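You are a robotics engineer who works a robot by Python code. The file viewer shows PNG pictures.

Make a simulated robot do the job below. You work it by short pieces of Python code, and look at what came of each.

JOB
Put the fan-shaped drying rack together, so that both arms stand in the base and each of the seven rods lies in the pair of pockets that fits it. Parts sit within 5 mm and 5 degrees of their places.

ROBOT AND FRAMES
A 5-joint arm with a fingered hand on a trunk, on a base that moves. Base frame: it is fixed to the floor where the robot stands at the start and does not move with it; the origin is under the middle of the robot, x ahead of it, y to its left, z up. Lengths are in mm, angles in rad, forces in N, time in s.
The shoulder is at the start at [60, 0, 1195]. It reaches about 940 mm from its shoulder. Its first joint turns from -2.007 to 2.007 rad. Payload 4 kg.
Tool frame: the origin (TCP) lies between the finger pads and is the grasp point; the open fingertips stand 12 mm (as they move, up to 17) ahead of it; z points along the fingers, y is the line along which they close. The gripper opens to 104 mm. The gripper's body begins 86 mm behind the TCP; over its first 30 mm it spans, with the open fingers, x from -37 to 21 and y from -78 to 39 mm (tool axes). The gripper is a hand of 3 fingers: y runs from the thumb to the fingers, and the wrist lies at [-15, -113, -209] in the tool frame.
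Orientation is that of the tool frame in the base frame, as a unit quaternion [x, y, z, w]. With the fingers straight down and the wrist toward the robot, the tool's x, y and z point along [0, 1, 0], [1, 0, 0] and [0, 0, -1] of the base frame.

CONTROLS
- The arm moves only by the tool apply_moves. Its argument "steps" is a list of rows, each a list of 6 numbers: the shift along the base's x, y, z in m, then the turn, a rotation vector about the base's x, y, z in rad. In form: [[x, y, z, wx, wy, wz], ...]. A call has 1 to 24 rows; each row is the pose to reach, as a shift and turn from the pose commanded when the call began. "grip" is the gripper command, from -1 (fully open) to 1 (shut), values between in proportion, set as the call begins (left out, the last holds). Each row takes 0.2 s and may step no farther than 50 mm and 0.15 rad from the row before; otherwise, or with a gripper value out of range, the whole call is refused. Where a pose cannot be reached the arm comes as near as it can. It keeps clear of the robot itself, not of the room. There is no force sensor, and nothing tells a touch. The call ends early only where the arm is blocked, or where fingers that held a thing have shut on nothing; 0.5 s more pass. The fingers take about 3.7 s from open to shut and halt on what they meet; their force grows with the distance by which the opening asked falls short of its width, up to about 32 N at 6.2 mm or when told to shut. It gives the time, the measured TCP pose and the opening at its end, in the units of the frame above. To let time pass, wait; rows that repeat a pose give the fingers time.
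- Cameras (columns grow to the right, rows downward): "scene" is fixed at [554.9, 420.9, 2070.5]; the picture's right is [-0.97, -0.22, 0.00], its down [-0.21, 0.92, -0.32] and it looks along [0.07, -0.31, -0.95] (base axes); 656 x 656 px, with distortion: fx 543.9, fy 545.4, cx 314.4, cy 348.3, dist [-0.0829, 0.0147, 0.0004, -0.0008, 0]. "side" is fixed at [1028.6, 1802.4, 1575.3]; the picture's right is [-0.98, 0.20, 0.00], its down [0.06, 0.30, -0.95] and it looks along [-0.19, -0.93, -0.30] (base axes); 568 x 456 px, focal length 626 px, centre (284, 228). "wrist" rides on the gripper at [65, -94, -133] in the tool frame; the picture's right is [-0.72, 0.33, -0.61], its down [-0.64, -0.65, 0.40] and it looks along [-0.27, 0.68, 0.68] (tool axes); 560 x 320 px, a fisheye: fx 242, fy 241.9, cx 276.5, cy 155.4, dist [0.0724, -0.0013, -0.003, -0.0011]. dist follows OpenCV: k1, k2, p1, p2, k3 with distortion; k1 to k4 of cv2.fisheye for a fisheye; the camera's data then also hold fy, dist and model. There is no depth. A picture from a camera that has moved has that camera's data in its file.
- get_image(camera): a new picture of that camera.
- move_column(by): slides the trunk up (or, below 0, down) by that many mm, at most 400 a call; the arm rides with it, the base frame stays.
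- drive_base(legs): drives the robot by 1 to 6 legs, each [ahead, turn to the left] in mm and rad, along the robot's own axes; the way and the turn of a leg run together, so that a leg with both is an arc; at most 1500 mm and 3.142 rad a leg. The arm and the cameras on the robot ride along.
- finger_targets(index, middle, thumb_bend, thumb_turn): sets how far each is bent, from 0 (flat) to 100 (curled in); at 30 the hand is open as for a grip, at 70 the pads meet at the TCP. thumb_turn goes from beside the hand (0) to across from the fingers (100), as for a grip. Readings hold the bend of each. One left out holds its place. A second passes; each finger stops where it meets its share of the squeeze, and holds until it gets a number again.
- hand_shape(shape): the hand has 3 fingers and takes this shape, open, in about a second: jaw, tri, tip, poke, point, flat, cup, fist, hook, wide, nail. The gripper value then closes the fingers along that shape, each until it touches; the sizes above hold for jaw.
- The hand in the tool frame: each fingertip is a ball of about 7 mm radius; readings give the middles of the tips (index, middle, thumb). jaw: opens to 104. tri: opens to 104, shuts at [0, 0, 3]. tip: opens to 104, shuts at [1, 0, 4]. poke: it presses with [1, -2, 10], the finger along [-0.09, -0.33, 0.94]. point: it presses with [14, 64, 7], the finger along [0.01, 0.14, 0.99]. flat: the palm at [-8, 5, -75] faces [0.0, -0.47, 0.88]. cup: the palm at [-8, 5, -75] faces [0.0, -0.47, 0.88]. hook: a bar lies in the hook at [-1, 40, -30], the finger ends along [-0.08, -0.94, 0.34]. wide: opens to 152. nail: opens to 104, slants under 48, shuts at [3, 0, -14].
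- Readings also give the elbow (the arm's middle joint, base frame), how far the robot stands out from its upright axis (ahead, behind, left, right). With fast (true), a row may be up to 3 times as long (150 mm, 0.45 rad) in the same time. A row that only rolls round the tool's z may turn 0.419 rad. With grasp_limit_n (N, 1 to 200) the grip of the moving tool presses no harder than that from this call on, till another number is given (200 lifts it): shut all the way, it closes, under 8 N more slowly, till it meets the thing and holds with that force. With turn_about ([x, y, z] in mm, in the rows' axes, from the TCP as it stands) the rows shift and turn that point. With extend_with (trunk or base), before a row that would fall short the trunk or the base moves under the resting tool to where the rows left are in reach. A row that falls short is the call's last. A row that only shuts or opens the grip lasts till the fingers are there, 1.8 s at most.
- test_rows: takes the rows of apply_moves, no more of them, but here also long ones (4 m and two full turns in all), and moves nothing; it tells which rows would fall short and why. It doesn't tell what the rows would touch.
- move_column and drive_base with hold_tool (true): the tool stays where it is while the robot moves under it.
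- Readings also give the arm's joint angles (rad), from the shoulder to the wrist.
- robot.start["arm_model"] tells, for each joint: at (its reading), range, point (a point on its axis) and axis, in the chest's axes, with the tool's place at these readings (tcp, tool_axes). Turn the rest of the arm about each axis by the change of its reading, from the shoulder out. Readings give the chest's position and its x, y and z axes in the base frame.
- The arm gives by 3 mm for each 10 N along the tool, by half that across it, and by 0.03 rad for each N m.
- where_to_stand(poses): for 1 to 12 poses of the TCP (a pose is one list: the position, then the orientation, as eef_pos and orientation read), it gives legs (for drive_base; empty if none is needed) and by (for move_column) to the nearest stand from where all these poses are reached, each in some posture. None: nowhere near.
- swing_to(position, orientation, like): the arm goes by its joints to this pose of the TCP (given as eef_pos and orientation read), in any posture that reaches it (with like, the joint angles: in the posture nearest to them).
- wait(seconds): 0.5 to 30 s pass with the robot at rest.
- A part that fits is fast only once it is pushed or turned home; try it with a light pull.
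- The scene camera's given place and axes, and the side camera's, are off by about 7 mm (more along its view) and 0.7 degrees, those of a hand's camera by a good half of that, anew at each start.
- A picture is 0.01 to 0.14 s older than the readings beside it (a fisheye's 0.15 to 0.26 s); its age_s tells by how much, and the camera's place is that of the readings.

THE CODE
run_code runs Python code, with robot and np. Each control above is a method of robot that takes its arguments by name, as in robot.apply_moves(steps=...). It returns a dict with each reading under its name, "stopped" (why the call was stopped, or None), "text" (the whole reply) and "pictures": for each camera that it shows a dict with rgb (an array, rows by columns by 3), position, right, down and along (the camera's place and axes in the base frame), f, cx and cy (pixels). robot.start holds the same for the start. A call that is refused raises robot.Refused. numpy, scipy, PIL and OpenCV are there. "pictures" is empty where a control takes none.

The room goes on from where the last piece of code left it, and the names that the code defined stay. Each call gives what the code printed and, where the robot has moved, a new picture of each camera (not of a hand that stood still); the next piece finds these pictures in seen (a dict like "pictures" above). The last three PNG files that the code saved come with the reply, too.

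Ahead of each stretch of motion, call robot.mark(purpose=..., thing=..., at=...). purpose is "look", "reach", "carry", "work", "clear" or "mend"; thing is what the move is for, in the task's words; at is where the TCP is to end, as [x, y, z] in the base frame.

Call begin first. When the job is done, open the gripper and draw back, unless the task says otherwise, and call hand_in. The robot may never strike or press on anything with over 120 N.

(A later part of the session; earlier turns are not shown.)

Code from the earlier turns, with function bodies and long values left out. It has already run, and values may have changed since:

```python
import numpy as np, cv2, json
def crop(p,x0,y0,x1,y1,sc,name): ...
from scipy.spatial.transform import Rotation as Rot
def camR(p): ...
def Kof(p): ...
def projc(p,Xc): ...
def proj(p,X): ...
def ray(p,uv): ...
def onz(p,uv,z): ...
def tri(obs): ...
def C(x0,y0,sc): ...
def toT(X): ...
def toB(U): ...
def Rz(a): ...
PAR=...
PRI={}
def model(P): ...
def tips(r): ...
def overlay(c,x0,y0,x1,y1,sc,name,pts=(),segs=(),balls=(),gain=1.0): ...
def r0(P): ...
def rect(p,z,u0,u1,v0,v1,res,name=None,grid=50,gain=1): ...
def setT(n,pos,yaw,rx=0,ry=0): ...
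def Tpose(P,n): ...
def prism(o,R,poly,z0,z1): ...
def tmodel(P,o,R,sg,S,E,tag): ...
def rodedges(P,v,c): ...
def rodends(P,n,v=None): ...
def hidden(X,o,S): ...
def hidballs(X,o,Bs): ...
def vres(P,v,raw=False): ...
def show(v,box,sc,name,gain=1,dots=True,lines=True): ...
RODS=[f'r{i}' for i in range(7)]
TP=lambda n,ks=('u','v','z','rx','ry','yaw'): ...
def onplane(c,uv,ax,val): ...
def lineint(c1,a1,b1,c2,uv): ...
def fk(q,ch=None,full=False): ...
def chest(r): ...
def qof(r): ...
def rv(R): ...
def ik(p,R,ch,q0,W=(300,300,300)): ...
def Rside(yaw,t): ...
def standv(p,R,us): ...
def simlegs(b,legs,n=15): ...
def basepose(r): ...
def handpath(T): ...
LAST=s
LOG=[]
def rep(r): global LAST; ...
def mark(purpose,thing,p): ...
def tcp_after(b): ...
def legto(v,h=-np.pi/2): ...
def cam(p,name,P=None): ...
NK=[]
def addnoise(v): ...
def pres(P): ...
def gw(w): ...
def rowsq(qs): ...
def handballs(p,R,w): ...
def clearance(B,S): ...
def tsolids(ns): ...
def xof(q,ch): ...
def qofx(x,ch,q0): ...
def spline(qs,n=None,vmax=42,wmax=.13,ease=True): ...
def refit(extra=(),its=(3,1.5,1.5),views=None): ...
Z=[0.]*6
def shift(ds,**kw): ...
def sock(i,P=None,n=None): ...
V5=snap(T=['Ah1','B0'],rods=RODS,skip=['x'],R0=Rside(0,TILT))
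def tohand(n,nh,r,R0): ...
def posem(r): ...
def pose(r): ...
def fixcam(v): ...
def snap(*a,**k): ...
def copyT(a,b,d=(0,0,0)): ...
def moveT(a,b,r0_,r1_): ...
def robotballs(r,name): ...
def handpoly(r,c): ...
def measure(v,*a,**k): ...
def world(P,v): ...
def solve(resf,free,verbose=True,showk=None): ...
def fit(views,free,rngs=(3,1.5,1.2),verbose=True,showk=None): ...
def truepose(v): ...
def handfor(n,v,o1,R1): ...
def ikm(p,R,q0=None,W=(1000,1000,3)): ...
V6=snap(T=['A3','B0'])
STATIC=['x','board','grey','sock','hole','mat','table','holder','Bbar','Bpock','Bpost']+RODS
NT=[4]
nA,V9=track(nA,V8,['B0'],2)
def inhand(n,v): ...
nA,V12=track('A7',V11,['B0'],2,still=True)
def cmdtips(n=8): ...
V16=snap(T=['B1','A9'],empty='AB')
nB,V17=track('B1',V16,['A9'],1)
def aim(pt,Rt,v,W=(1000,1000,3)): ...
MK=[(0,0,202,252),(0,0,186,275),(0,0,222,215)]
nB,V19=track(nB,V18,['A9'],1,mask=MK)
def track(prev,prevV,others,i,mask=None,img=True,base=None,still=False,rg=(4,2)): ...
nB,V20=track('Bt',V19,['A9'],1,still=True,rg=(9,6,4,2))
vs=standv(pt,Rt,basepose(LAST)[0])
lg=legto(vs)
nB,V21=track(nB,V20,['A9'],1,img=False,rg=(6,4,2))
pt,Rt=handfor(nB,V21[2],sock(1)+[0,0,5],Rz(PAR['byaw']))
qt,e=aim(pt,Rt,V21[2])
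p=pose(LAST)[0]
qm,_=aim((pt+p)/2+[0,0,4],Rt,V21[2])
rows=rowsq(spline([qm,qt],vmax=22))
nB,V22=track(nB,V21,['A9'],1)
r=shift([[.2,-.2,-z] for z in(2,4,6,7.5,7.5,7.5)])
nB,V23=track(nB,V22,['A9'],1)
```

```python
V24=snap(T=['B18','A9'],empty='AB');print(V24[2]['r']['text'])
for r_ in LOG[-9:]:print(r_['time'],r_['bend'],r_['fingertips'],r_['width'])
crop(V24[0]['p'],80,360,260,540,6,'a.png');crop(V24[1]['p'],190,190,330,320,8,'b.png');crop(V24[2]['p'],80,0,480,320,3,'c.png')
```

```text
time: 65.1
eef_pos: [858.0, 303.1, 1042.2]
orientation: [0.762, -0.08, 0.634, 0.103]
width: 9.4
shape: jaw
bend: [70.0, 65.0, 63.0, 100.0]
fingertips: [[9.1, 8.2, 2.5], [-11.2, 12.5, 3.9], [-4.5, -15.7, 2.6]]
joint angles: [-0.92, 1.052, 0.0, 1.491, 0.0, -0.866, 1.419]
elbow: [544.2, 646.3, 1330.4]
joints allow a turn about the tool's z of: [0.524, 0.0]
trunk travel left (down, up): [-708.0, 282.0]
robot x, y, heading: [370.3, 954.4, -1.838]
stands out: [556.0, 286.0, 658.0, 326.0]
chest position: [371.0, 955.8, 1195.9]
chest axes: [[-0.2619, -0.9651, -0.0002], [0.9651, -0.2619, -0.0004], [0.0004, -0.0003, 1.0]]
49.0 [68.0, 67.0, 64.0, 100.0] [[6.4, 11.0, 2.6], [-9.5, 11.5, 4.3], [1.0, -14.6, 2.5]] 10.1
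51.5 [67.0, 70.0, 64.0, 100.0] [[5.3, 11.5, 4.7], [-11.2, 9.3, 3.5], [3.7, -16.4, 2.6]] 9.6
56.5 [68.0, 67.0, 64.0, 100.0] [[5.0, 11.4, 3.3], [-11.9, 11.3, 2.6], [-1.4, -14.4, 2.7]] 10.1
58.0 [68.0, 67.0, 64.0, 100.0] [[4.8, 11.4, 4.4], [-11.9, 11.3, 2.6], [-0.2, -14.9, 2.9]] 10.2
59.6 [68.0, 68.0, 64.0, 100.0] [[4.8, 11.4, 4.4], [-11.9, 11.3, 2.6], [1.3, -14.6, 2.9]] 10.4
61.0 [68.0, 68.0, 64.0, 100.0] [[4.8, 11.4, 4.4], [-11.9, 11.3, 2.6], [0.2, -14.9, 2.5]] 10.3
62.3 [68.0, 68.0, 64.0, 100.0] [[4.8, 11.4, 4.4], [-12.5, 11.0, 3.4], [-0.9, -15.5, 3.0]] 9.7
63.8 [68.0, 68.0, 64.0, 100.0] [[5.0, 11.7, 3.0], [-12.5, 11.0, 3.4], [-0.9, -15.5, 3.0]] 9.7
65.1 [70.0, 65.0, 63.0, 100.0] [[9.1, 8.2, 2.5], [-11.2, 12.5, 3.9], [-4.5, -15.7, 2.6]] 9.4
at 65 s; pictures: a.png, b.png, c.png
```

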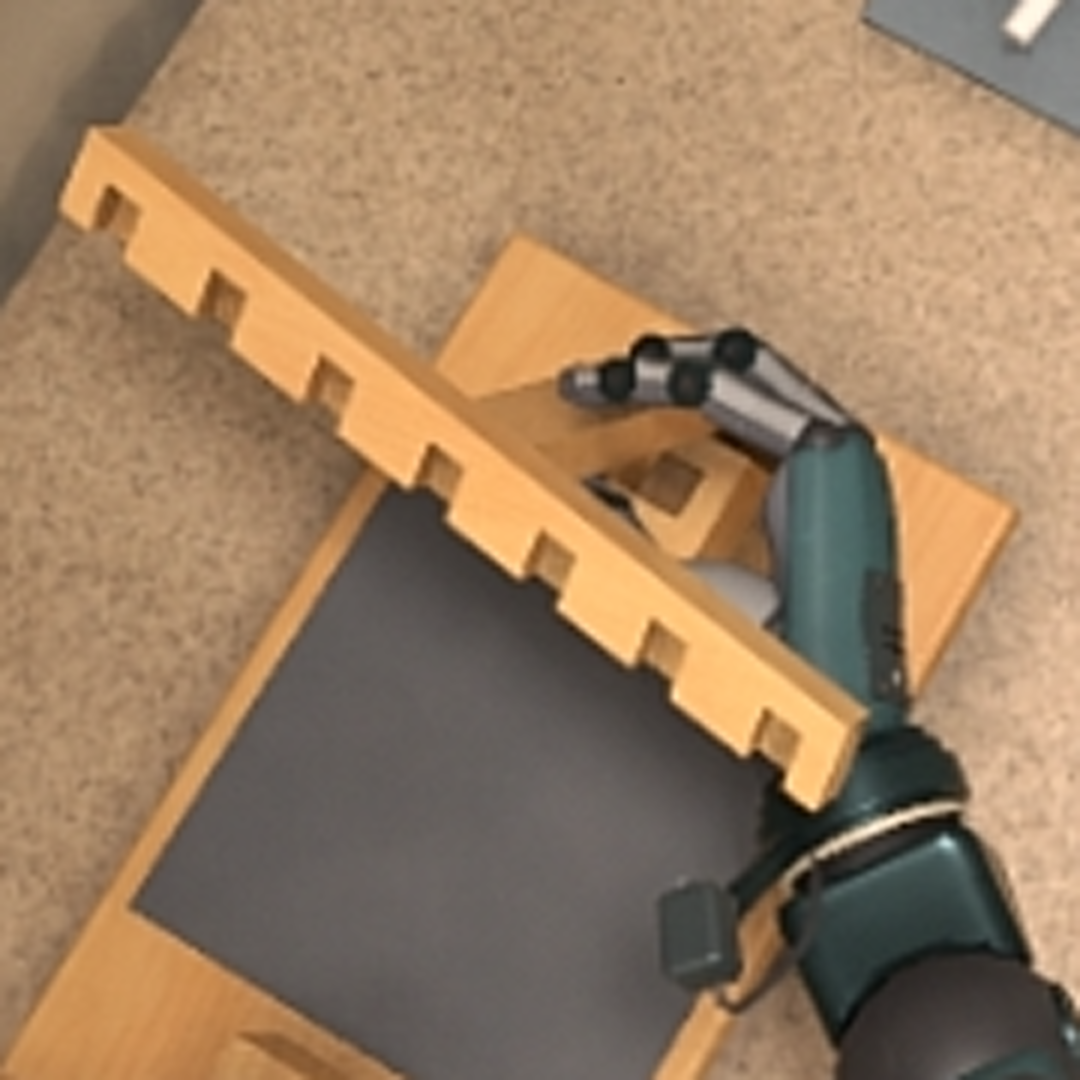

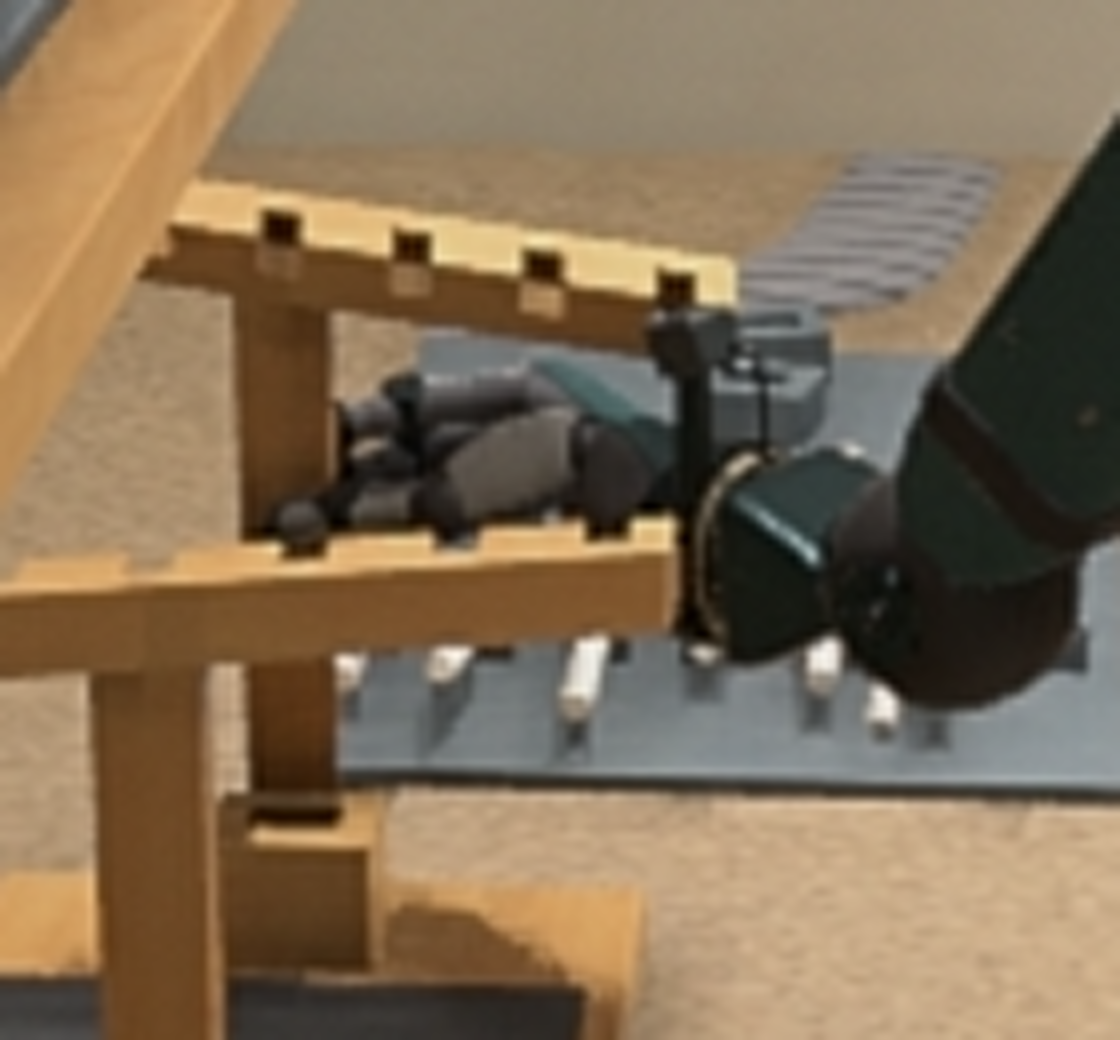

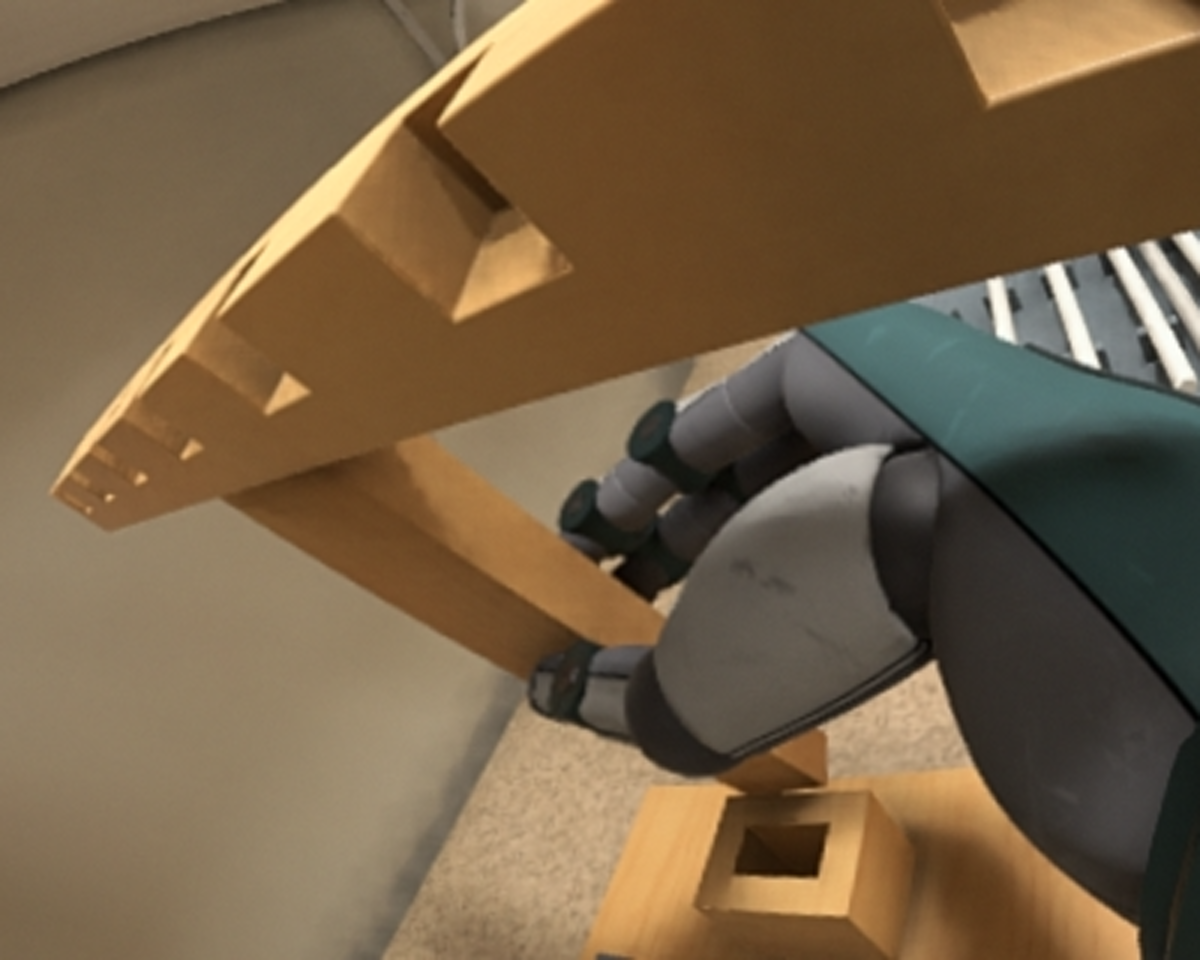

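```python
copyT('B16','B18');PAR['B18rx']=-.25;PAR['B18v']=488
s24=C(80,360,6);w24=C(80,0,3);d24=C(190,190,8)
def bpt(P,n,u,side,z,sg=-1):
    o,R=Tpose(P,n);return o+R@[u,sg*.25*u+side*P['cL'],P['H']+z]
def f_(P):
    c0=cam(V24[0]['p'],'scene',P);c1=cam(V24[1]['p'],'side',P);c2=cam(V24[2]['p'],'wrist',P);W=P['cW'];o,R=Tpose(P,'B18')
    L=[(c0,bpt(P,'B18',W,-1,0),s24(91,128)),(c0,bpt(P,'B18',W,1,0),s24(57,208)),(c0,bpt(P,'B18',-W,1,0),s24(814,812)),(c0,bpt(P,'B18',-W,-1,0),s24(850,728)),
       (c2,bpt(P,'B18',W,1,0),w24(50,491)),(c2,bpt(P,'B18',W,1,-24),w24(108,532)),(c2,o+R@[-15,9,0],w24(827,784)),(c2,o+R@[-15,-9,0],w24(826,734))]
    return np.concatenate([(proj(c,X)[0]-uv)/20 for c,X,uv in L])
solve(f_,TP('B18'));print(f_(PAR)*20)
nk=addnoise(V24[2]);del NK[-6:]
for k in nk: PRI[k]=(0,1 if int(k[-1])<3 else .002)
for v in V24[:2]:v['skip']=[t for t in STATIC if t[0]!='B']+['ohole']
V24[1]['mask']=MK;V24[2]['rods']=RODS
fit(V24,TP('B18')+nk,(3,2,1.5,1.2));print(Tpose(PAR,'B18')[0]-sock(1),inhand('B18',V24[2]))
def tipsin(n,v):
    o,R=Tpose(PAR,n);p,Rt=truepose(v);return (p+np.array(v['r']['fingertips'])@Rt.T-o)@R
for n,v in(('A2',V5),('A3',V6),('A6',V9),('A9',V12),('B1',V16),('B11',V17),('B14',V20),('B16',V22),('B18',V24)):print(n,tipsin(n,v[2]).round(1).tolist())
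show(V24[2],(80,0,480,320),3,'a.png')
```

```text
rms 0.01 16 B18u=760.57(3e+01) B18v=484.75(2e+01) B18z=930.54(2e+01) B18rx=-0.2853(0.1) B18ry=-0.0490(0.1) B18yaw=0.0913(0.1)
[ 0.04  -0.416  0.298  0.041  0.166  0.092 -0.135 -0.099 -0.551  0.449  0.344 -0.316  0.004  0.254 -0.025 -0.213]
rms 0.54 985 B18u=761.24(0.1) B18v=484.21(0.2) B18z=929.66(0.1) B18rx=-0.2873(0.0009) B18ry=-0.0489(0.0006) B18yaw=0.0890(0.0005) n26_0=1.20(0.1) n26_1=-0.70(0.07) n26_2=-1.04(0.1) n26_3=0.0016(0.0005) n26_4=0.0006(0.0006) n26_5=-0.0012(0.0003)
[339, 166, 474] [0.24, 0.2, 0.33]
[  5.365 -32.231   0.287] [ -3.352  -3.132 117.374]
A2 [[-0.5, -10.9, 121.1], [-4.5, -11.3, 102.2], [-3.2, 14.4, 115.4]]
A3 [[0.5, -13.3, 122.0], [-4.1, -12.6, 103.9], [-2.1, 13.7, 115.7]]
A6 [[1.2, -14.2, 120.3], [-2.9, -13.3, 103.6], [-1.0, 12.8, 115.3]]
A9 [[-0.7, -13.3, 117.7], [-4.2, -12.8, 99.9], [-1.2, 13.6, 112.7]]
B1 [[-0.7, -12.7, 120.9], [-2.7, -12.9, 105.0], [-1.2, 13.0, 116.1]]
B11 [[-0.2, -12.6, 122.1], [-4.1, -12.5, 105.7], [-1.3, 13.2, 115.9]]
B14 [[1.0, -12.7, 121.4], [-3.7, -13.5, 105.3], [-1.8, 13.3, 115.7]]
B16 [[0.2, -13.4, 122.5], [-2.5, -13.6, 105.1], [-0.8, 13.4, 115.3]]
B18 [[0.2, -13.4, 123.6], [-2.9, -12.7, 103.0], [-0.4, 13.1, 116.2]]
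at 65 s; pictures: a.png
```

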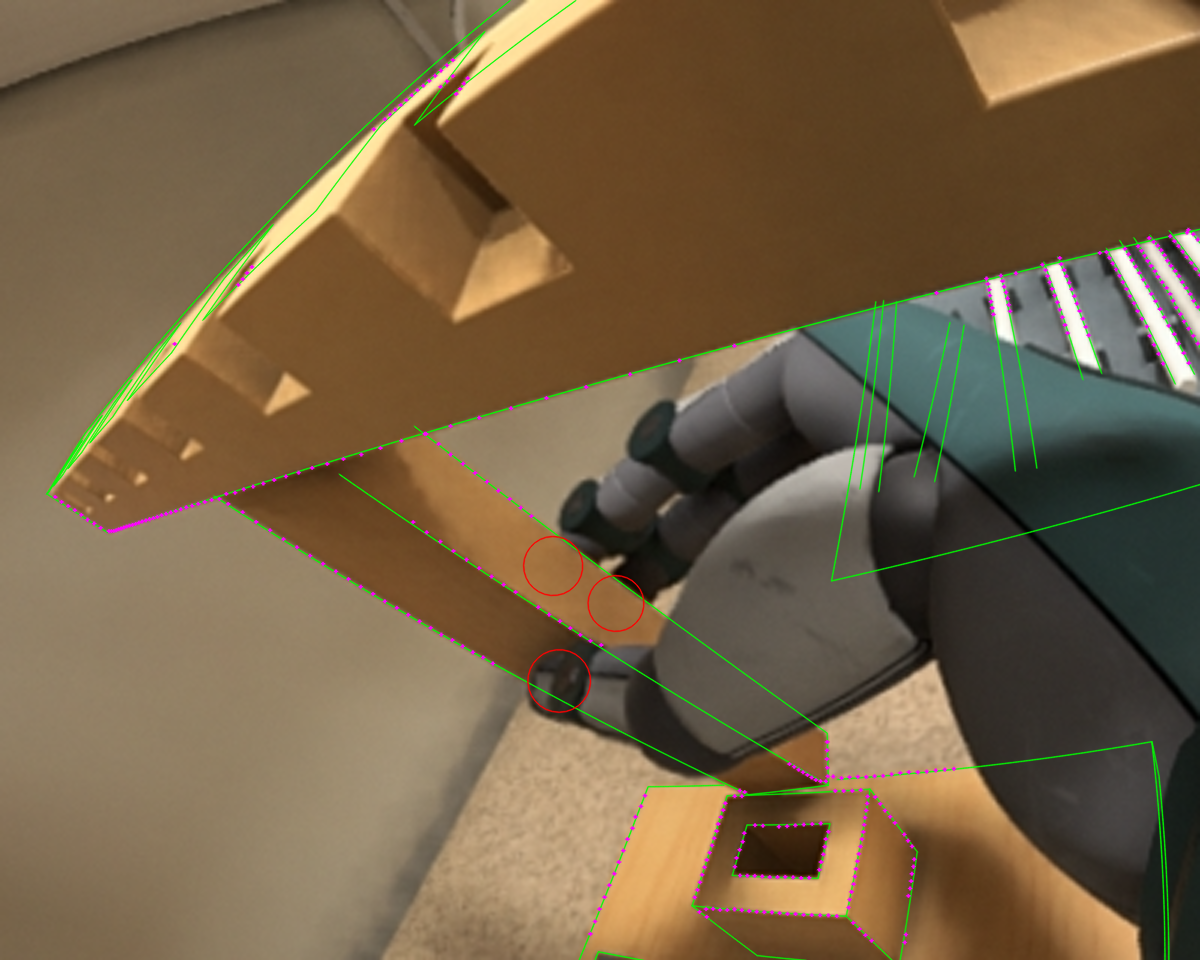

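```python
mark('mend','second arm',pose(LAST)[0]+[0,0,13])
r=shift([[0,0,z] for z in(3,7,11,13)])
print(r['bend'],r['fingertips'])
r=rep(robot.apply_moves(steps=[Z]*5,grasp_limit_n=14));print(r['bend'],r['fingertips'])
```

```text
t 66.4 stop None tcp [ 752.   514.6 1057.8] w 9.3 base [ 110.883 1019.228   -1.574] z 1195.9 q [-0.92   1.021  1.503 -0.845  1.421]
[67.0, 71.0, 64.0, 98.0] [[7.6, 11.2, 3.7], [-11.9, 5.9, 1.1], [7.5, -16.5, 3.3]]
t 67.7 stop None tcp [ 752.   514.6 1058. ] w 11.5 base [ 110.857 1019.324   -1.574] z 1195.9 q [-0.92   1.021  1.503 -0.846  1.421]
[68.0, 69.0, 64.0, 100.0] [[5.8, 11.7, 3.3], [-11.3, 9.7, 2.4], [1.8, -17.0, 3.0]]
at 68 s; pictures: scene, wrist, side
```

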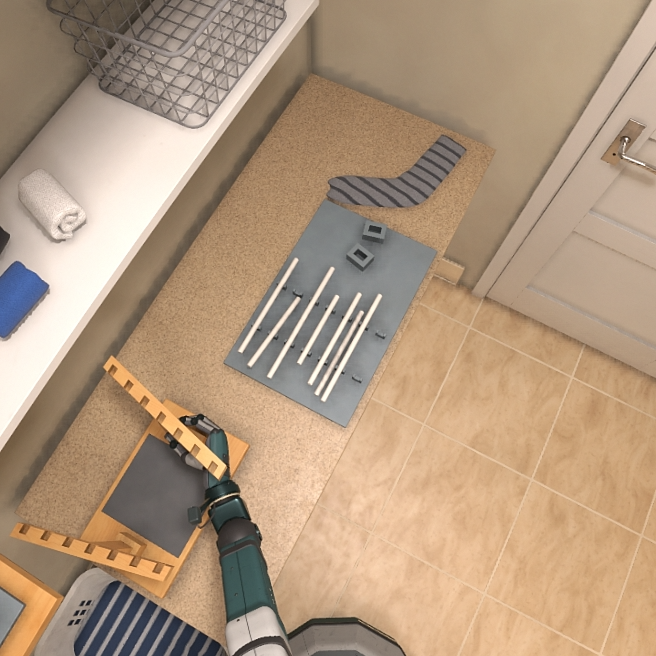

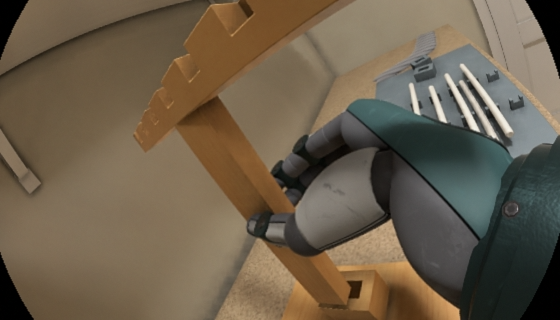

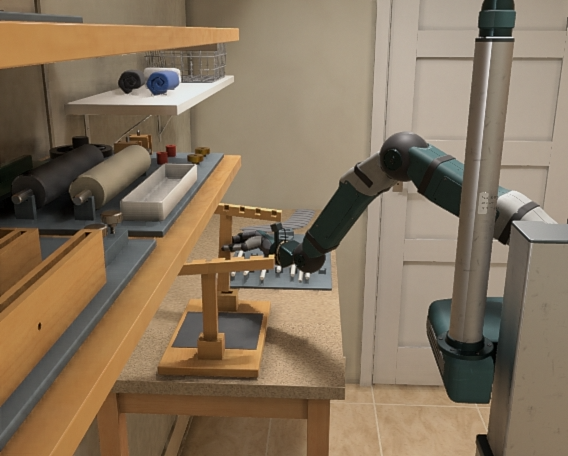

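```python
from scipy.ndimage import gaussian_filter
def coarse(n,V,ref='B16',refV=None):
    # search turns about the grip point by edge strength in the wrist and scene views
    refV=refV or V22;moveT(ref,n,refV[2]['r'],V[2]['r']);o0,R0=Tpose(PAR,n);g=o0+R0@[-1,0,115];sg=1 if n[0]=='A' else -1
    E=[];tmodel(PAR,np.zeros(3),np.eye(3),sg,[],E,'');E=[e for e in E if e[2]!='pock']
    X=np.concatenate([np.linspace(a,b,max(6,int(np.linalg.norm(a-b)/8))) for a,b,t in E]);D=np.concatenate([np.tile((b-a)/np.linalg.norm(a-b),(max(6,int(np.linalg.norm(a-b)/8)),1)) for a,b,t in E])
    G=[]
    for v,sg_ in((V[0],1.),(V[2],2.)):
        im=v['p']['rgb'].astype(float);G.append((cam(v['p'],v['n']),np.stack([gaussian_filter(im,(sg_,sg_,0),order=(0,1,0)),gaussian_filter(im,(sg_,sg_,0),order=(1,0,0))],-1)*sg_))
    def ps(x): M=Rot.from_rotvec(x[:3]).as_matrix();return g+x[3:]*100+M@(o0-g),M@R0
    def sc(x):
        o,R=ps(x);W=o+X@R.T;s_=0
        for c,Gi in G:
            q=proj(c,W);d=proj(c,W+D@R.T)-q;d/=np.linalg.norm(d,axis=1)[:,None];nr=d[:,::-1]*[1,-1];q=q.round().astype(int);ok=(q>=0).all(1)&(q[:,0]<Gi.shape[1])&(q[:,1]<Gi.shape[0])
            s_+=np.minimum(np.linalg.norm(np.einsum('nck,nk->nc',Gi[q[ok,1],q[ok,0]],nr[ok]),axis=1),20).sum()
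        return -s_
    from scipy.optimize import differential_evolution
    r=differential_evolution(sc,[(-.4,.4),(-.2,.2),(-.2,.2),(-.04,.04),(-.04,.04),(-.04,.04)],seed=1,maxiter=80,popsize=20,tol=1e-3,polish=False)
    o,R=ps(r.x);yaw=np.arctan2(R[1,0],R[0,0])
    for i in range(5):t=rv(R@Rz(-yaw));yaw+=t[2]
    setT(n,o,yaw,t[0],t[1]);print('coarse',r.x)
Vt=snap();print(Vt[2]['r']['time'],Vt[2]['r']['fingertips']);coarse('Bt',Vt)
nB,V25=track('Bt',None,['A9'],1,still=True,img=False)
r=rep(robot.wait(seconds=0.6));print(r['bend'],r['fingertips'])
Vt=snap();coarse('Bt',Vt)
nB,V26=track('Bt',None,['A9'],1,still=True);print(tipsin(nB,V26[2]))
```

```text
67.7 [[5.8, 11.7, 3.3], [-11.3, 9.7, 2.4], [1.8, -17.0, 3.0]]
coarse [ 0.094 -0.034  0.007  0.011  0.017  0.023]
rms 0.55 1024 B18u=760.42(0.1) B18v=528.27(0.2) B18z=940.83(0.2) B18rx=0.0916(0.0007) B18ry=-0.0390(0.0008) B18yaw=0.0099(0.0009) n27_0=-0.2397(0.2) n27_1=-0.1890(0.09) n27_2=-1.19(0.2) n27_3=-0.0006(0.0005) n27_4=-0.0055(0.0008) n27_5=-0.0005(0.0004)
[252, 130, 636] [0.29, 0.28, 0.32]
foot-socket [ 4.549 11.828 11.453] inhand [ -4.125  -3.097 116.984]
t 68.3 stop None tcp [ 752.   514.6 1057.9] w 11.5 base [ 110.883 1019.228   -1.574] z 1195.9 q [-0.92   1.021  1.503 -0.846  1.421]
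[68.0, 69.0, 64.0, 100.0] [[5.8, 11.7, 3.3], [-11.3, 9.7, 2.4], [0.3, -16.6, 3.0]]
coarse [ 0.089 -0.052  0.009  0.026  0.004  0.019]
rms 0.49 1042 B19u=763.04(0.1) B19v=527.84(0.1) B19z=940.69(0.2) B19rx=0.0916(0.0007) B19ry=-0.0480(0.0006) B19yaw=0.0105(0.0008) n28_0=0.95(0.1) n28_1=-0.31(0.08) n28_2=-0.88(0.2) n28_3=0.0018(0.0004) n28_4=0.0028(0.0006) n28_5=0.0005(0.0003)
[253, 129, 654] [0.23, 0.22, 0.3]
foot-socket [ 7.171 11.399 11.311] inhand [ -4.466  -2.816 117.434]
[[  0.055 -13.697 123.961]
 [ -4.685 -14.067 107.39 ]
 [ -1.47   13.557 114.68 ]]
at 68 s; pictures: scene, wrist, side, a.png, b.png
```

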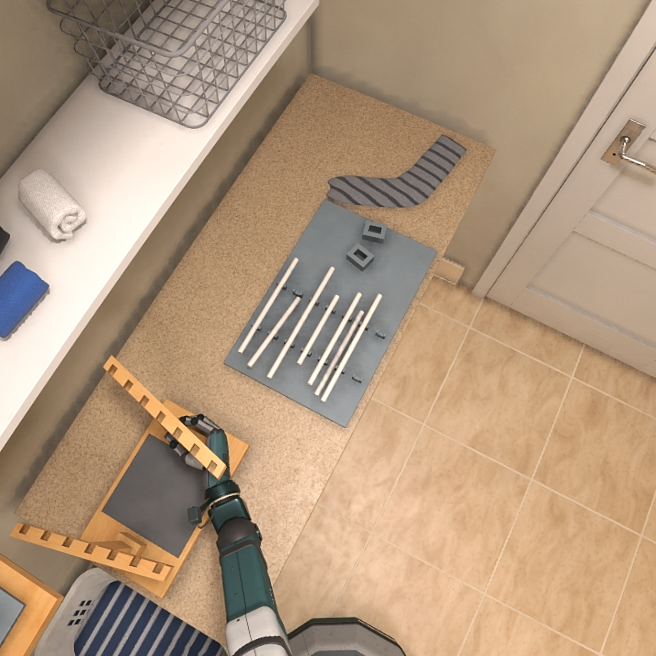

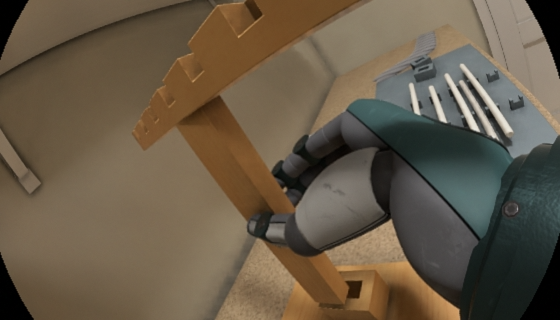

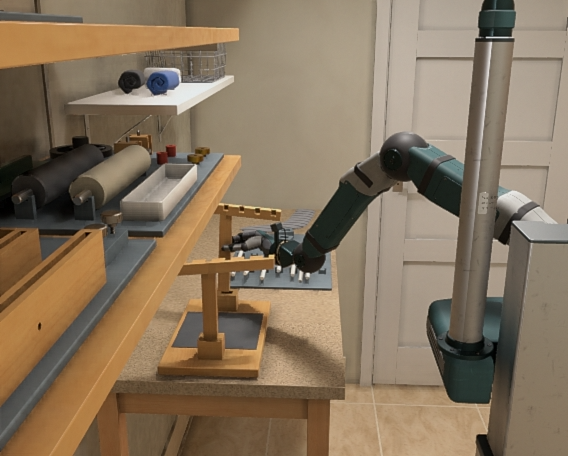

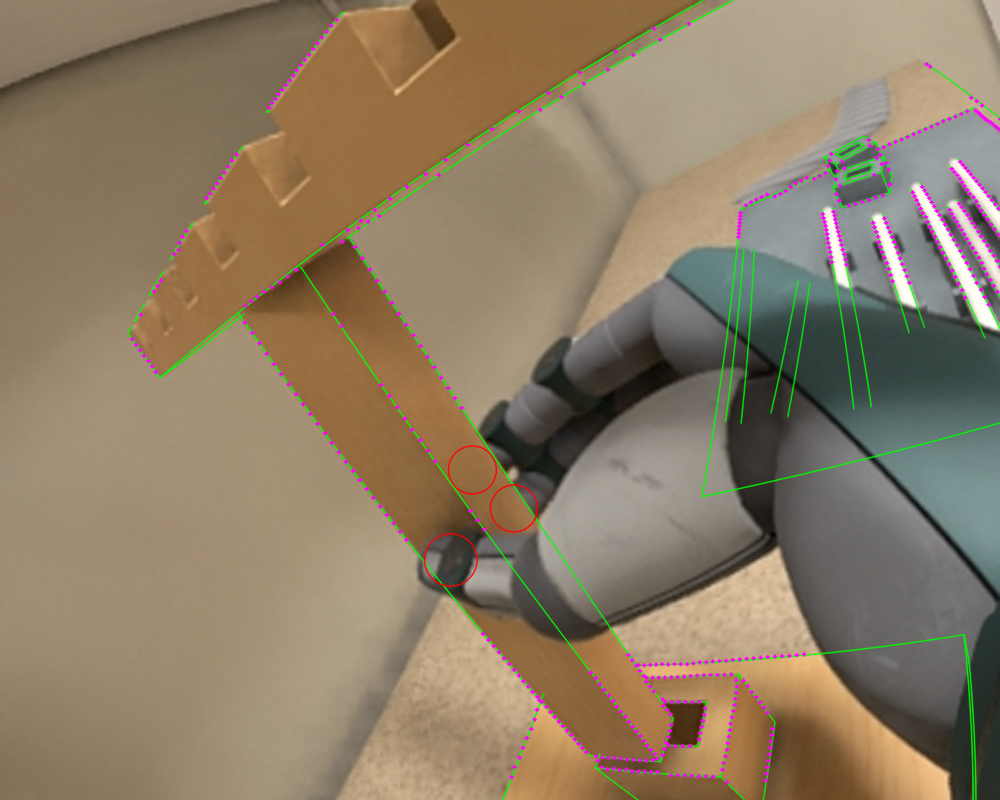

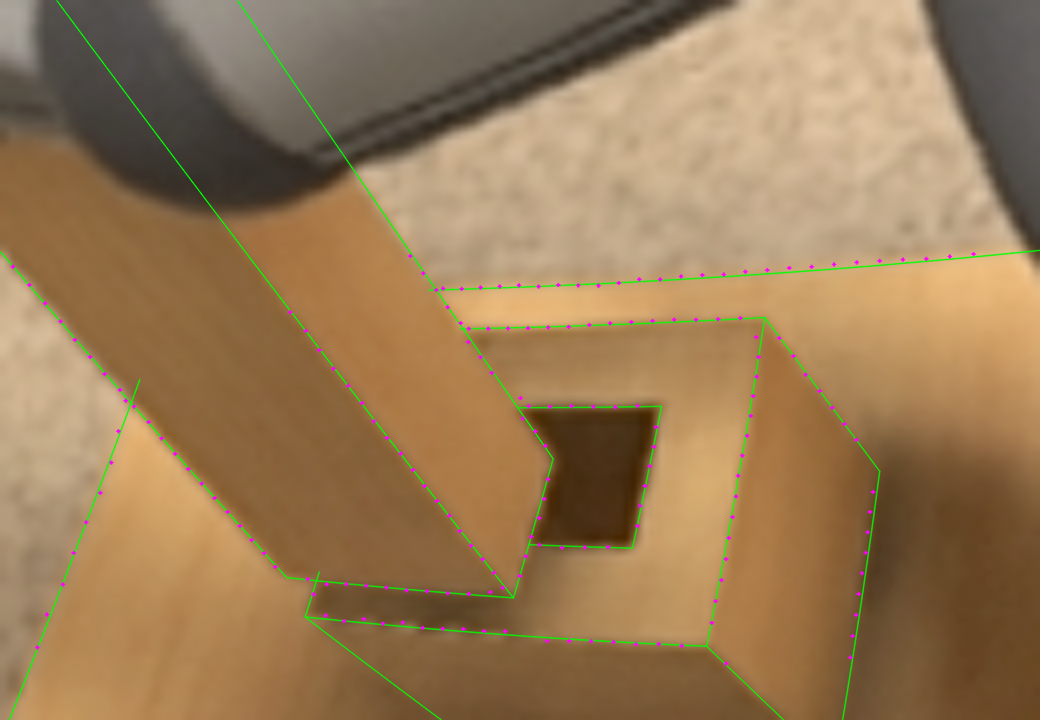

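```python
def footpose(tx,ty,yaw,off,i=1):
    R=Rz(PAR['byaw'])@Rot.from_rotvec([tx,ty,0]).as_matrix()@Rz(yaw)
    cpt=sock(i)+Rz(PAR['byaw'])@(np.array([-15.2,-9.25,0])+off);return cpt-R@[-15,-9,0],R
def qfoot(n,v,tx,ty,off):
    yaw=0
    for k in range(4):
        pt,Rt=handfor(n,v,*footpose(tx,ty,yaw,off));q,e=aim(pt,Rt,v);yaw+=e[5]
    R=footpose(tx,ty,yaw,off)[1];return q,yaw,(-R[0,1]-PAR['byaw'],R[1,0]-PAR['byaw'])
for tx,ty,off in((.16,-.10,[4,3.5,2]),(.16,-.10,[-2,-2,0]),(.12,-.07,[-2,-2,0]),(.08,-.05,[-3,-3,-1]),(.04,-.025,[-3,-3,-4]),(0,0,[0,0,-10]),(0,0,[0,0,-43])):
    print(tx,ty,qfoot(nB,V26[2],tx,ty,np.array(off,float)))
```

```text
0.16 -0.1 (array([-0.897,  1.048,  1.484, -0.848,  1.507]), np.float64(-0.023258474364634876), (np.float64(-0.015190124118832249), np.float64(-0.03094281246168258)))
0.16 -0.1 (array([-0.887,  1.049,  1.489, -0.851,  1.507]), np.float64(-0.03379745141186417), (np.float64(-0.025675314894627925), np.float64(-0.04134098207727897)))
0.12 -0.07 (array([-0.894,  1.046,  1.49 , -0.854,  1.457]), np.float64(-0.021350363879962708), (np.float64(-0.01711774206147595), np.float64(-0.025392193826256817)))
0.08 -0.05 (array([-0.898,  1.047,  1.494, -0.87 ,  1.413]), np.float64(-0.01201023560888355), (np.float64(-0.010002500334808553), np.float64(-0.013972235315339594)))
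0.04 -0.025 (array([-0.905,  1.053,  1.493, -0.88 ,  1.366]), np.float64(-0.0005841745602220819), (np.float64(-8.552977102131883e-05), np.float64(-0.0010841772726301966)))
0 0 (array([-0.917,  1.067,  1.485, -0.892,  1.319]), np.float64(0.01609291446360111), (np.float64(0.01609195900934765), np.float64(0.016091959009347647)))
0 0 (array([-0.917,  1.147,  1.439, -0.926,  1.319]), np.float64(0.016094270958551236), (np.float64(0.016093315287033536), np.float64(0.016093315287033536)))
at 68 s; pictures: none, as the robot has not moved
```

```python
def cornerinfo(n,i=1):
    o,R=Tpose(PAR,n);M=Rz(PAR['byaw'])
    print('corners rel. hole corners',[(M.T@(o+R@[15*a,9*b,0]-sock(i))-[15.2*a,9.25*b,0]).round(1).tolist() for a,b in((-1,-1),(1,-1),(-1,1),(1,1))])
q1,_,_=qfoot(nB,V26[2],.15,-.09,np.array([6,6,7.]));q2,_,_=qfoot(nB,V26[2],.16,-.10,np.array([3.5,3,2.3]))
rows=rowsq(spline([q1,q2],n=6));r=rep(robot.apply_moves(steps=rows+rows[-1:]*2));print(r['bend'],r['fingertips'])
nB,V27=track(nB,V26,['A9'],1,rg=(6,4,2));cornerinfo(nB)
```

```text
t 70.4 stop None tcp [ 742.4  498.2 1049. ] w 11.5 base [ 110.979 1019.254   -1.574] z 1195.9 q [-0.897  1.049  1.485 -0.852  1.504]
[68.0, 69.0, 64.0, 100.0] [[4.5, 11.3, 3.3], [-11.3, 9.7, 2.4], [0.3, -16.6, 3.0]]
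rms 0.55 1020 B20u=760.34(0.1) B20v=516.17(0.2) B20z=933.06(0.2) B20rx=0.1401(0.001) B20ry=-0.1095(0.0007) B20yaw=-0.0178(0.001) n29_0=0.54(0.1) n29_1=-0.91(0.09) n29_2=-1.02(0.2) n29_3=0.0037(0.0004) n29_4=0.0021(0.0007) n29_5=-0.0022(0.0003)
[254, 134, 626] [0.28, 0.25, 0.32]
foot-socket [ 4.471 -0.271  3.687] inhand [ -4.614  -2.668 117.652]
corners rel. hole corners [[4.7, 0.5, 0.8], [4.1, -0.3, 4.0], [4.9, -0.2, 3.4], [4.3, -1.0, 6.6]]
at 70 s; pictures: scene, wrist, side, a.png, b.png
```

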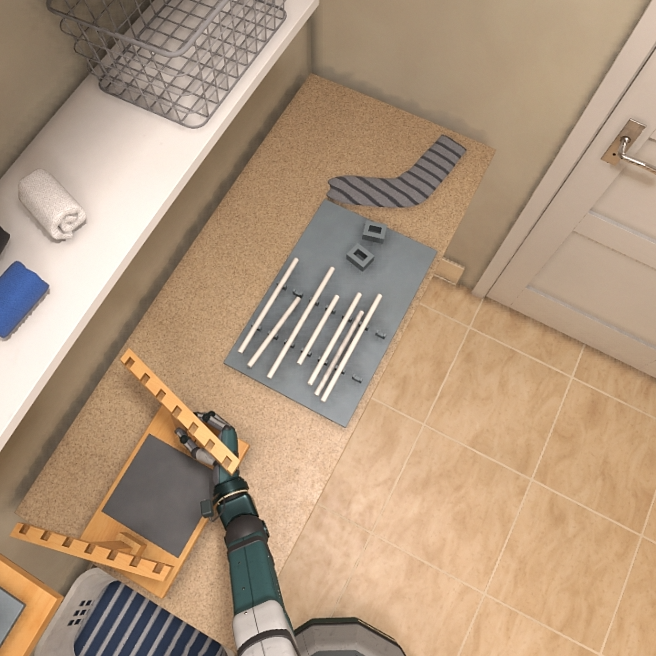

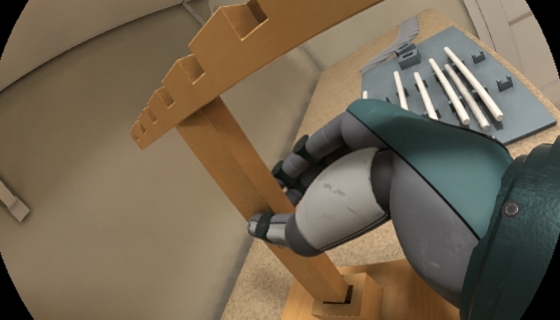

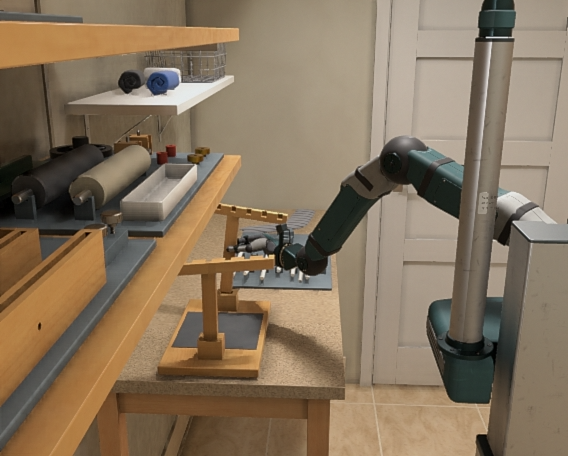

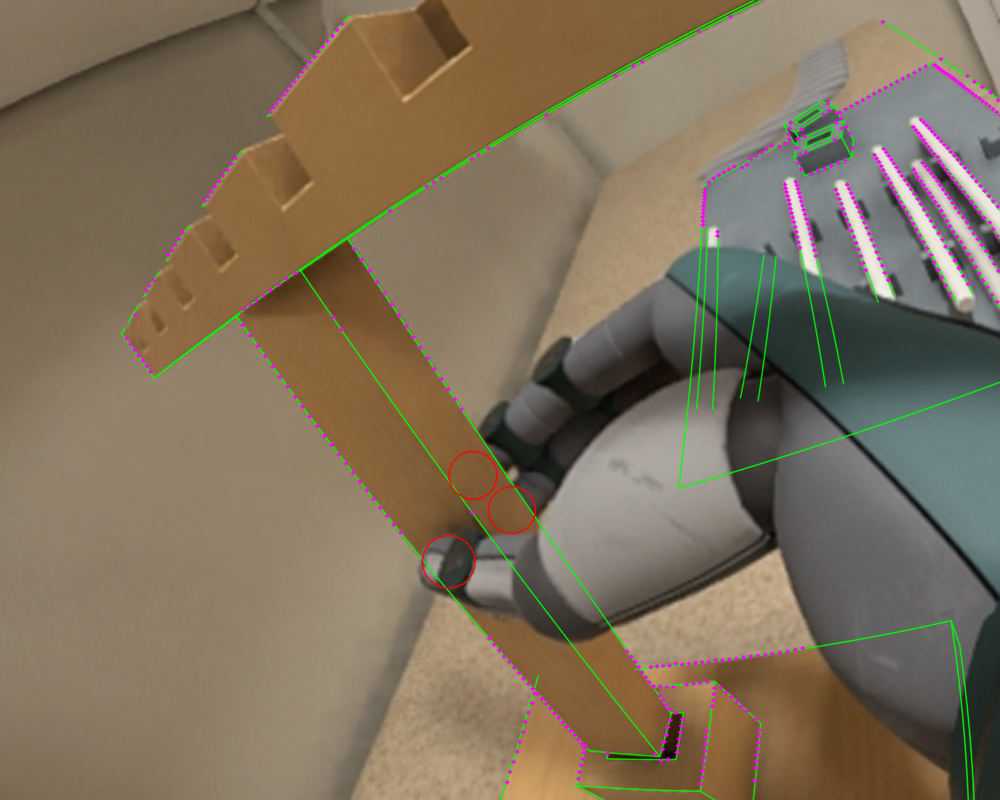

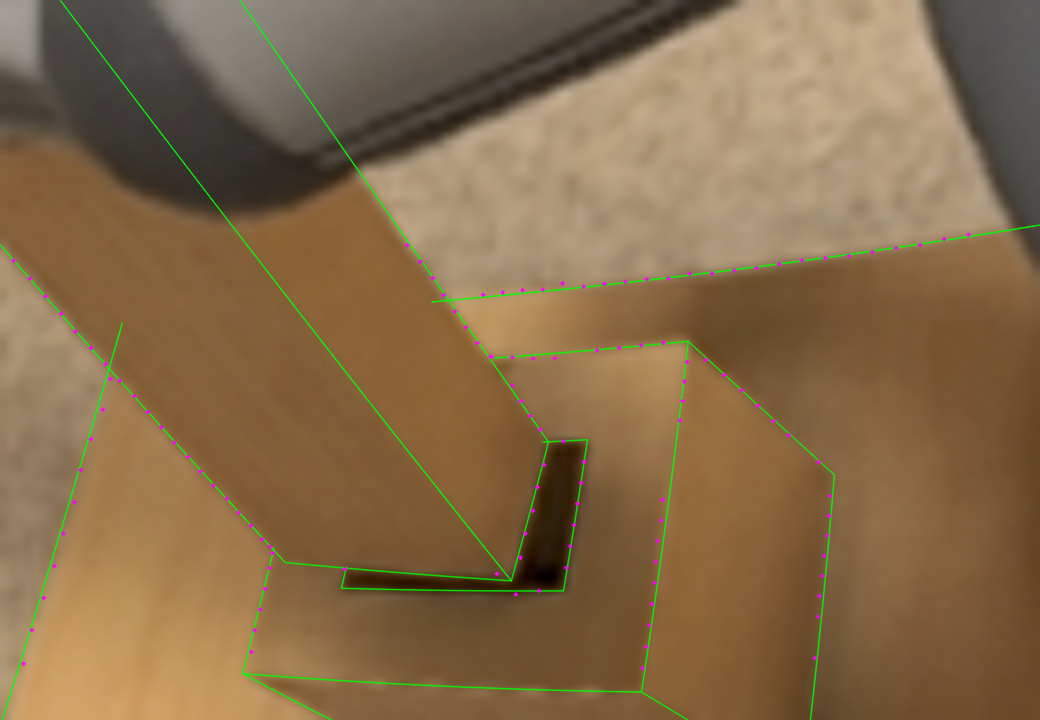

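```python
mark('carry','second arm',sock(1)+[-4,-2,74])
def footrows(n,v,L): return rowsq([qfoot(n,v,tx,ty,np.array(off,float))[0] for tx,ty,off in L])
rows=footrows(nB,V27[2],[(.14,-.11,[3.2,.8,0]),(.14,-.11,[1,.3,-.4]),(.14,-.11,[-1.2,-.9,-.6]),(.14,-.11,[-2.5,-2,-.7])])
r=rep(robot.apply_moves(steps=rows+rows[-1:]*2));print(r['bend'],r['fingertips'])
nB,V28=track(nB,V27,['A9'],1,rg=(6,4,2));cornerinfo(nB)
```

```text
t 71.7 stop None tcp [ 735.7  496.3 1047.6] w 11.4 base [ 110.953 1019.35    -1.574] z 1195.9 q [-0.89   1.042  1.504 -0.86   1.508]
[67.0, 68.0, 64.0, 100.0] [[5.8, 11.4, 4.5], [-11.3, 9.7, 2.4], [0.1, -17.0, 3.4]]
rms 0.53 1034 B21u=756.28(0.2) B21v=515.04(0.1) B21z=932.41(0.2) B21rx=0.1451(0.0007) B21ry=-0.1362(0.0008) B21yaw=-0.0118(0.001) n30_0=-0.0151(0.1) n30_1=-0.71(0.09) n30_2=-0.92(0.2) n30_3=0.0012(0.0004) n30_4=0.0027(0.0006) n30_5=-0.0010(0.0003)
[254, 136, 638] [0.29, 0.24, 0.31]
foot-socket [ 0.41  -1.409  3.037] inhand [ -4.691  -2.597 117.635]
corners rel. hole corners [[0.7, -0.7, -0.3], [0.0, -1.4, 3.7], [0.8, -1.4, 2.3], [0.1, -2.1, 6.4]]
at 72 s; pictures: scene, wrist, side, a.png, b.png
```

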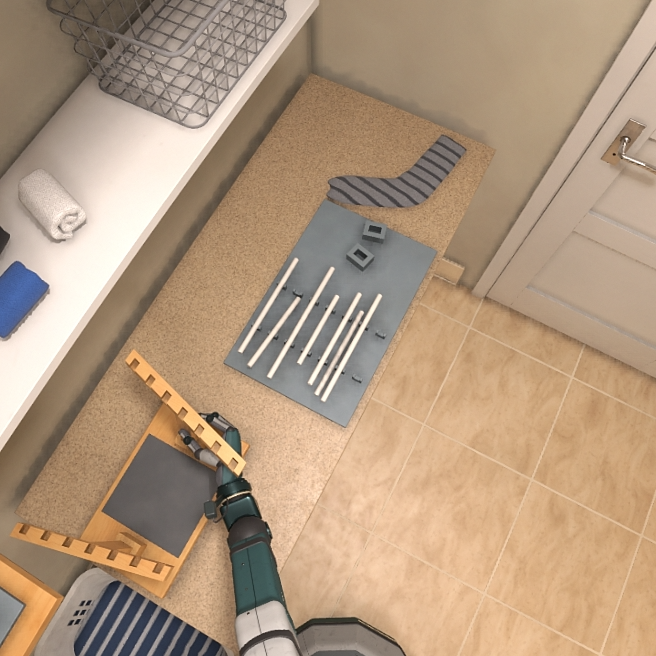

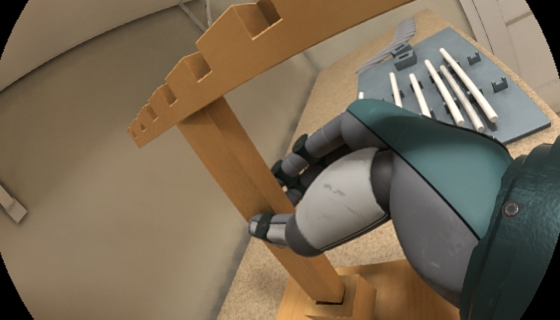

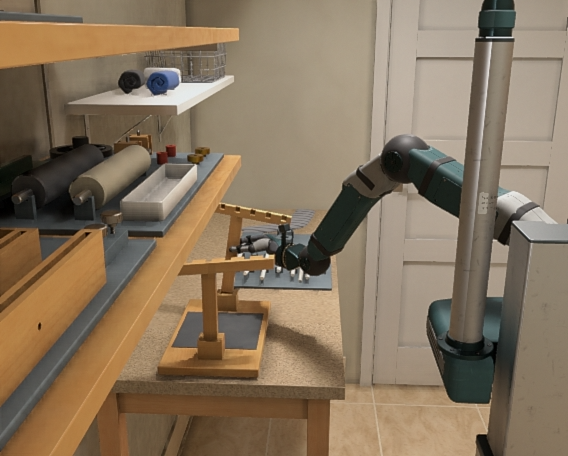

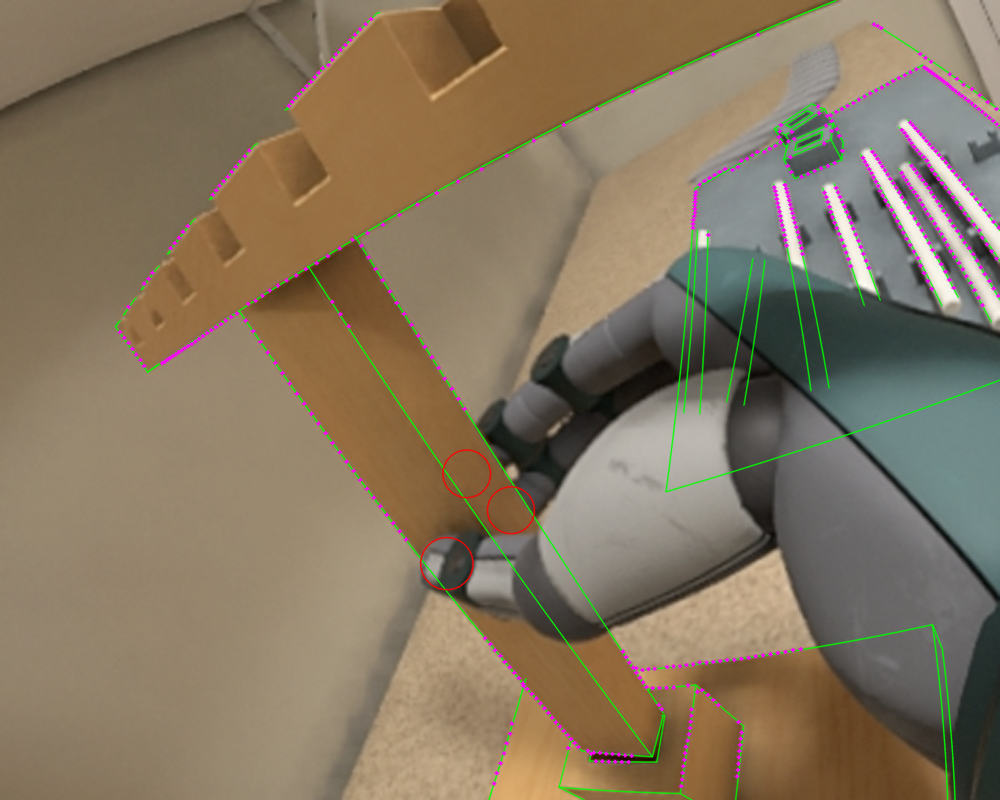

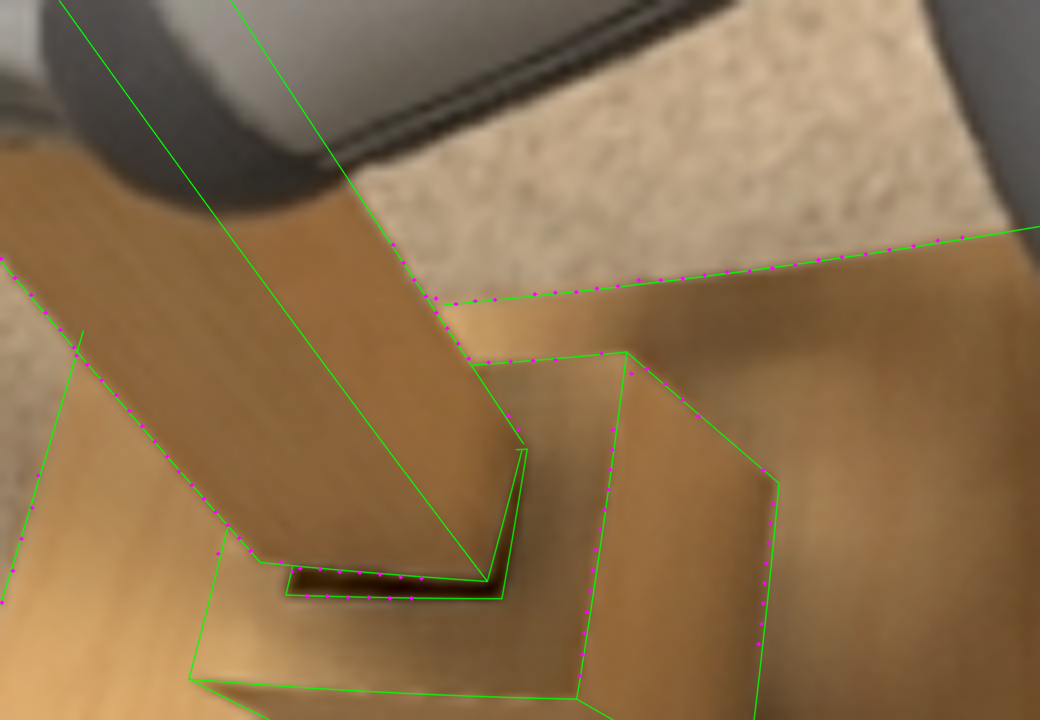

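```python
rows=footrows(nB,V28[2],[(.125,-.115,[.4,-1.1,-1.2]),(.10,-.09,[.1,-1.5,-2]),(.08,-.07,[-.2,-1.8,-2.8]),(.06,-.05,[-.4,-2,-3.6]),(.045,-.035,[-.5,-2,-4.6])])
r=rep(robot.apply_moves(steps=rows+rows[-1:]*2));print(r['bend'],r['fingertips'])
nB,V29=track(nB,V28,['A9'],1,rg=(6,4,2));cornerinfo(nB)
```

```text
t 73.2 stop None tcp [ 746.2  505.9 1045.3] w 11.4 base [ 110.857 1019.324   -1.574] z 1195.9 q [-0.906  1.038  1.492 -0.836  1.361]
[67.0, 69.0, 64.0, 100.0] [[5.8, 11.4, 4.5], [-11.3, 9.7, 2.4], [1.0, -16.7, 2.8]]
rms 0.48 917 B22u=756.35(0.2) B22v=516.14(0.2) B22z=926.56(0.2) B22rx=0.0669(0.001) B22ry=-0.0458(0.001) B22yaw=0.0160(0.0009) n31_0=0.2759(0.1) n31_1=-0.34(0.1) n31_2=-2.03(0.2) n31_3=0.0020(0.0004) n31_4=0.0010(0.0007) n31_5=-0.0009(0.0003)
[248, 138, 525] [0.25, 0.19, 0.28]
foot-socket [ 0.476 -0.306 -2.819] inhand [ -4.593  -2.694 117.522]
corners rel. hole corners [[0.8, -0.2, -4.1], [0.4, 0.2, -2.7], [0.6, -0.8, -2.9], [0.1, -0.4, -1.5]]
at 73 s; pictures: scene, wrist, side, a.png, b.png
```

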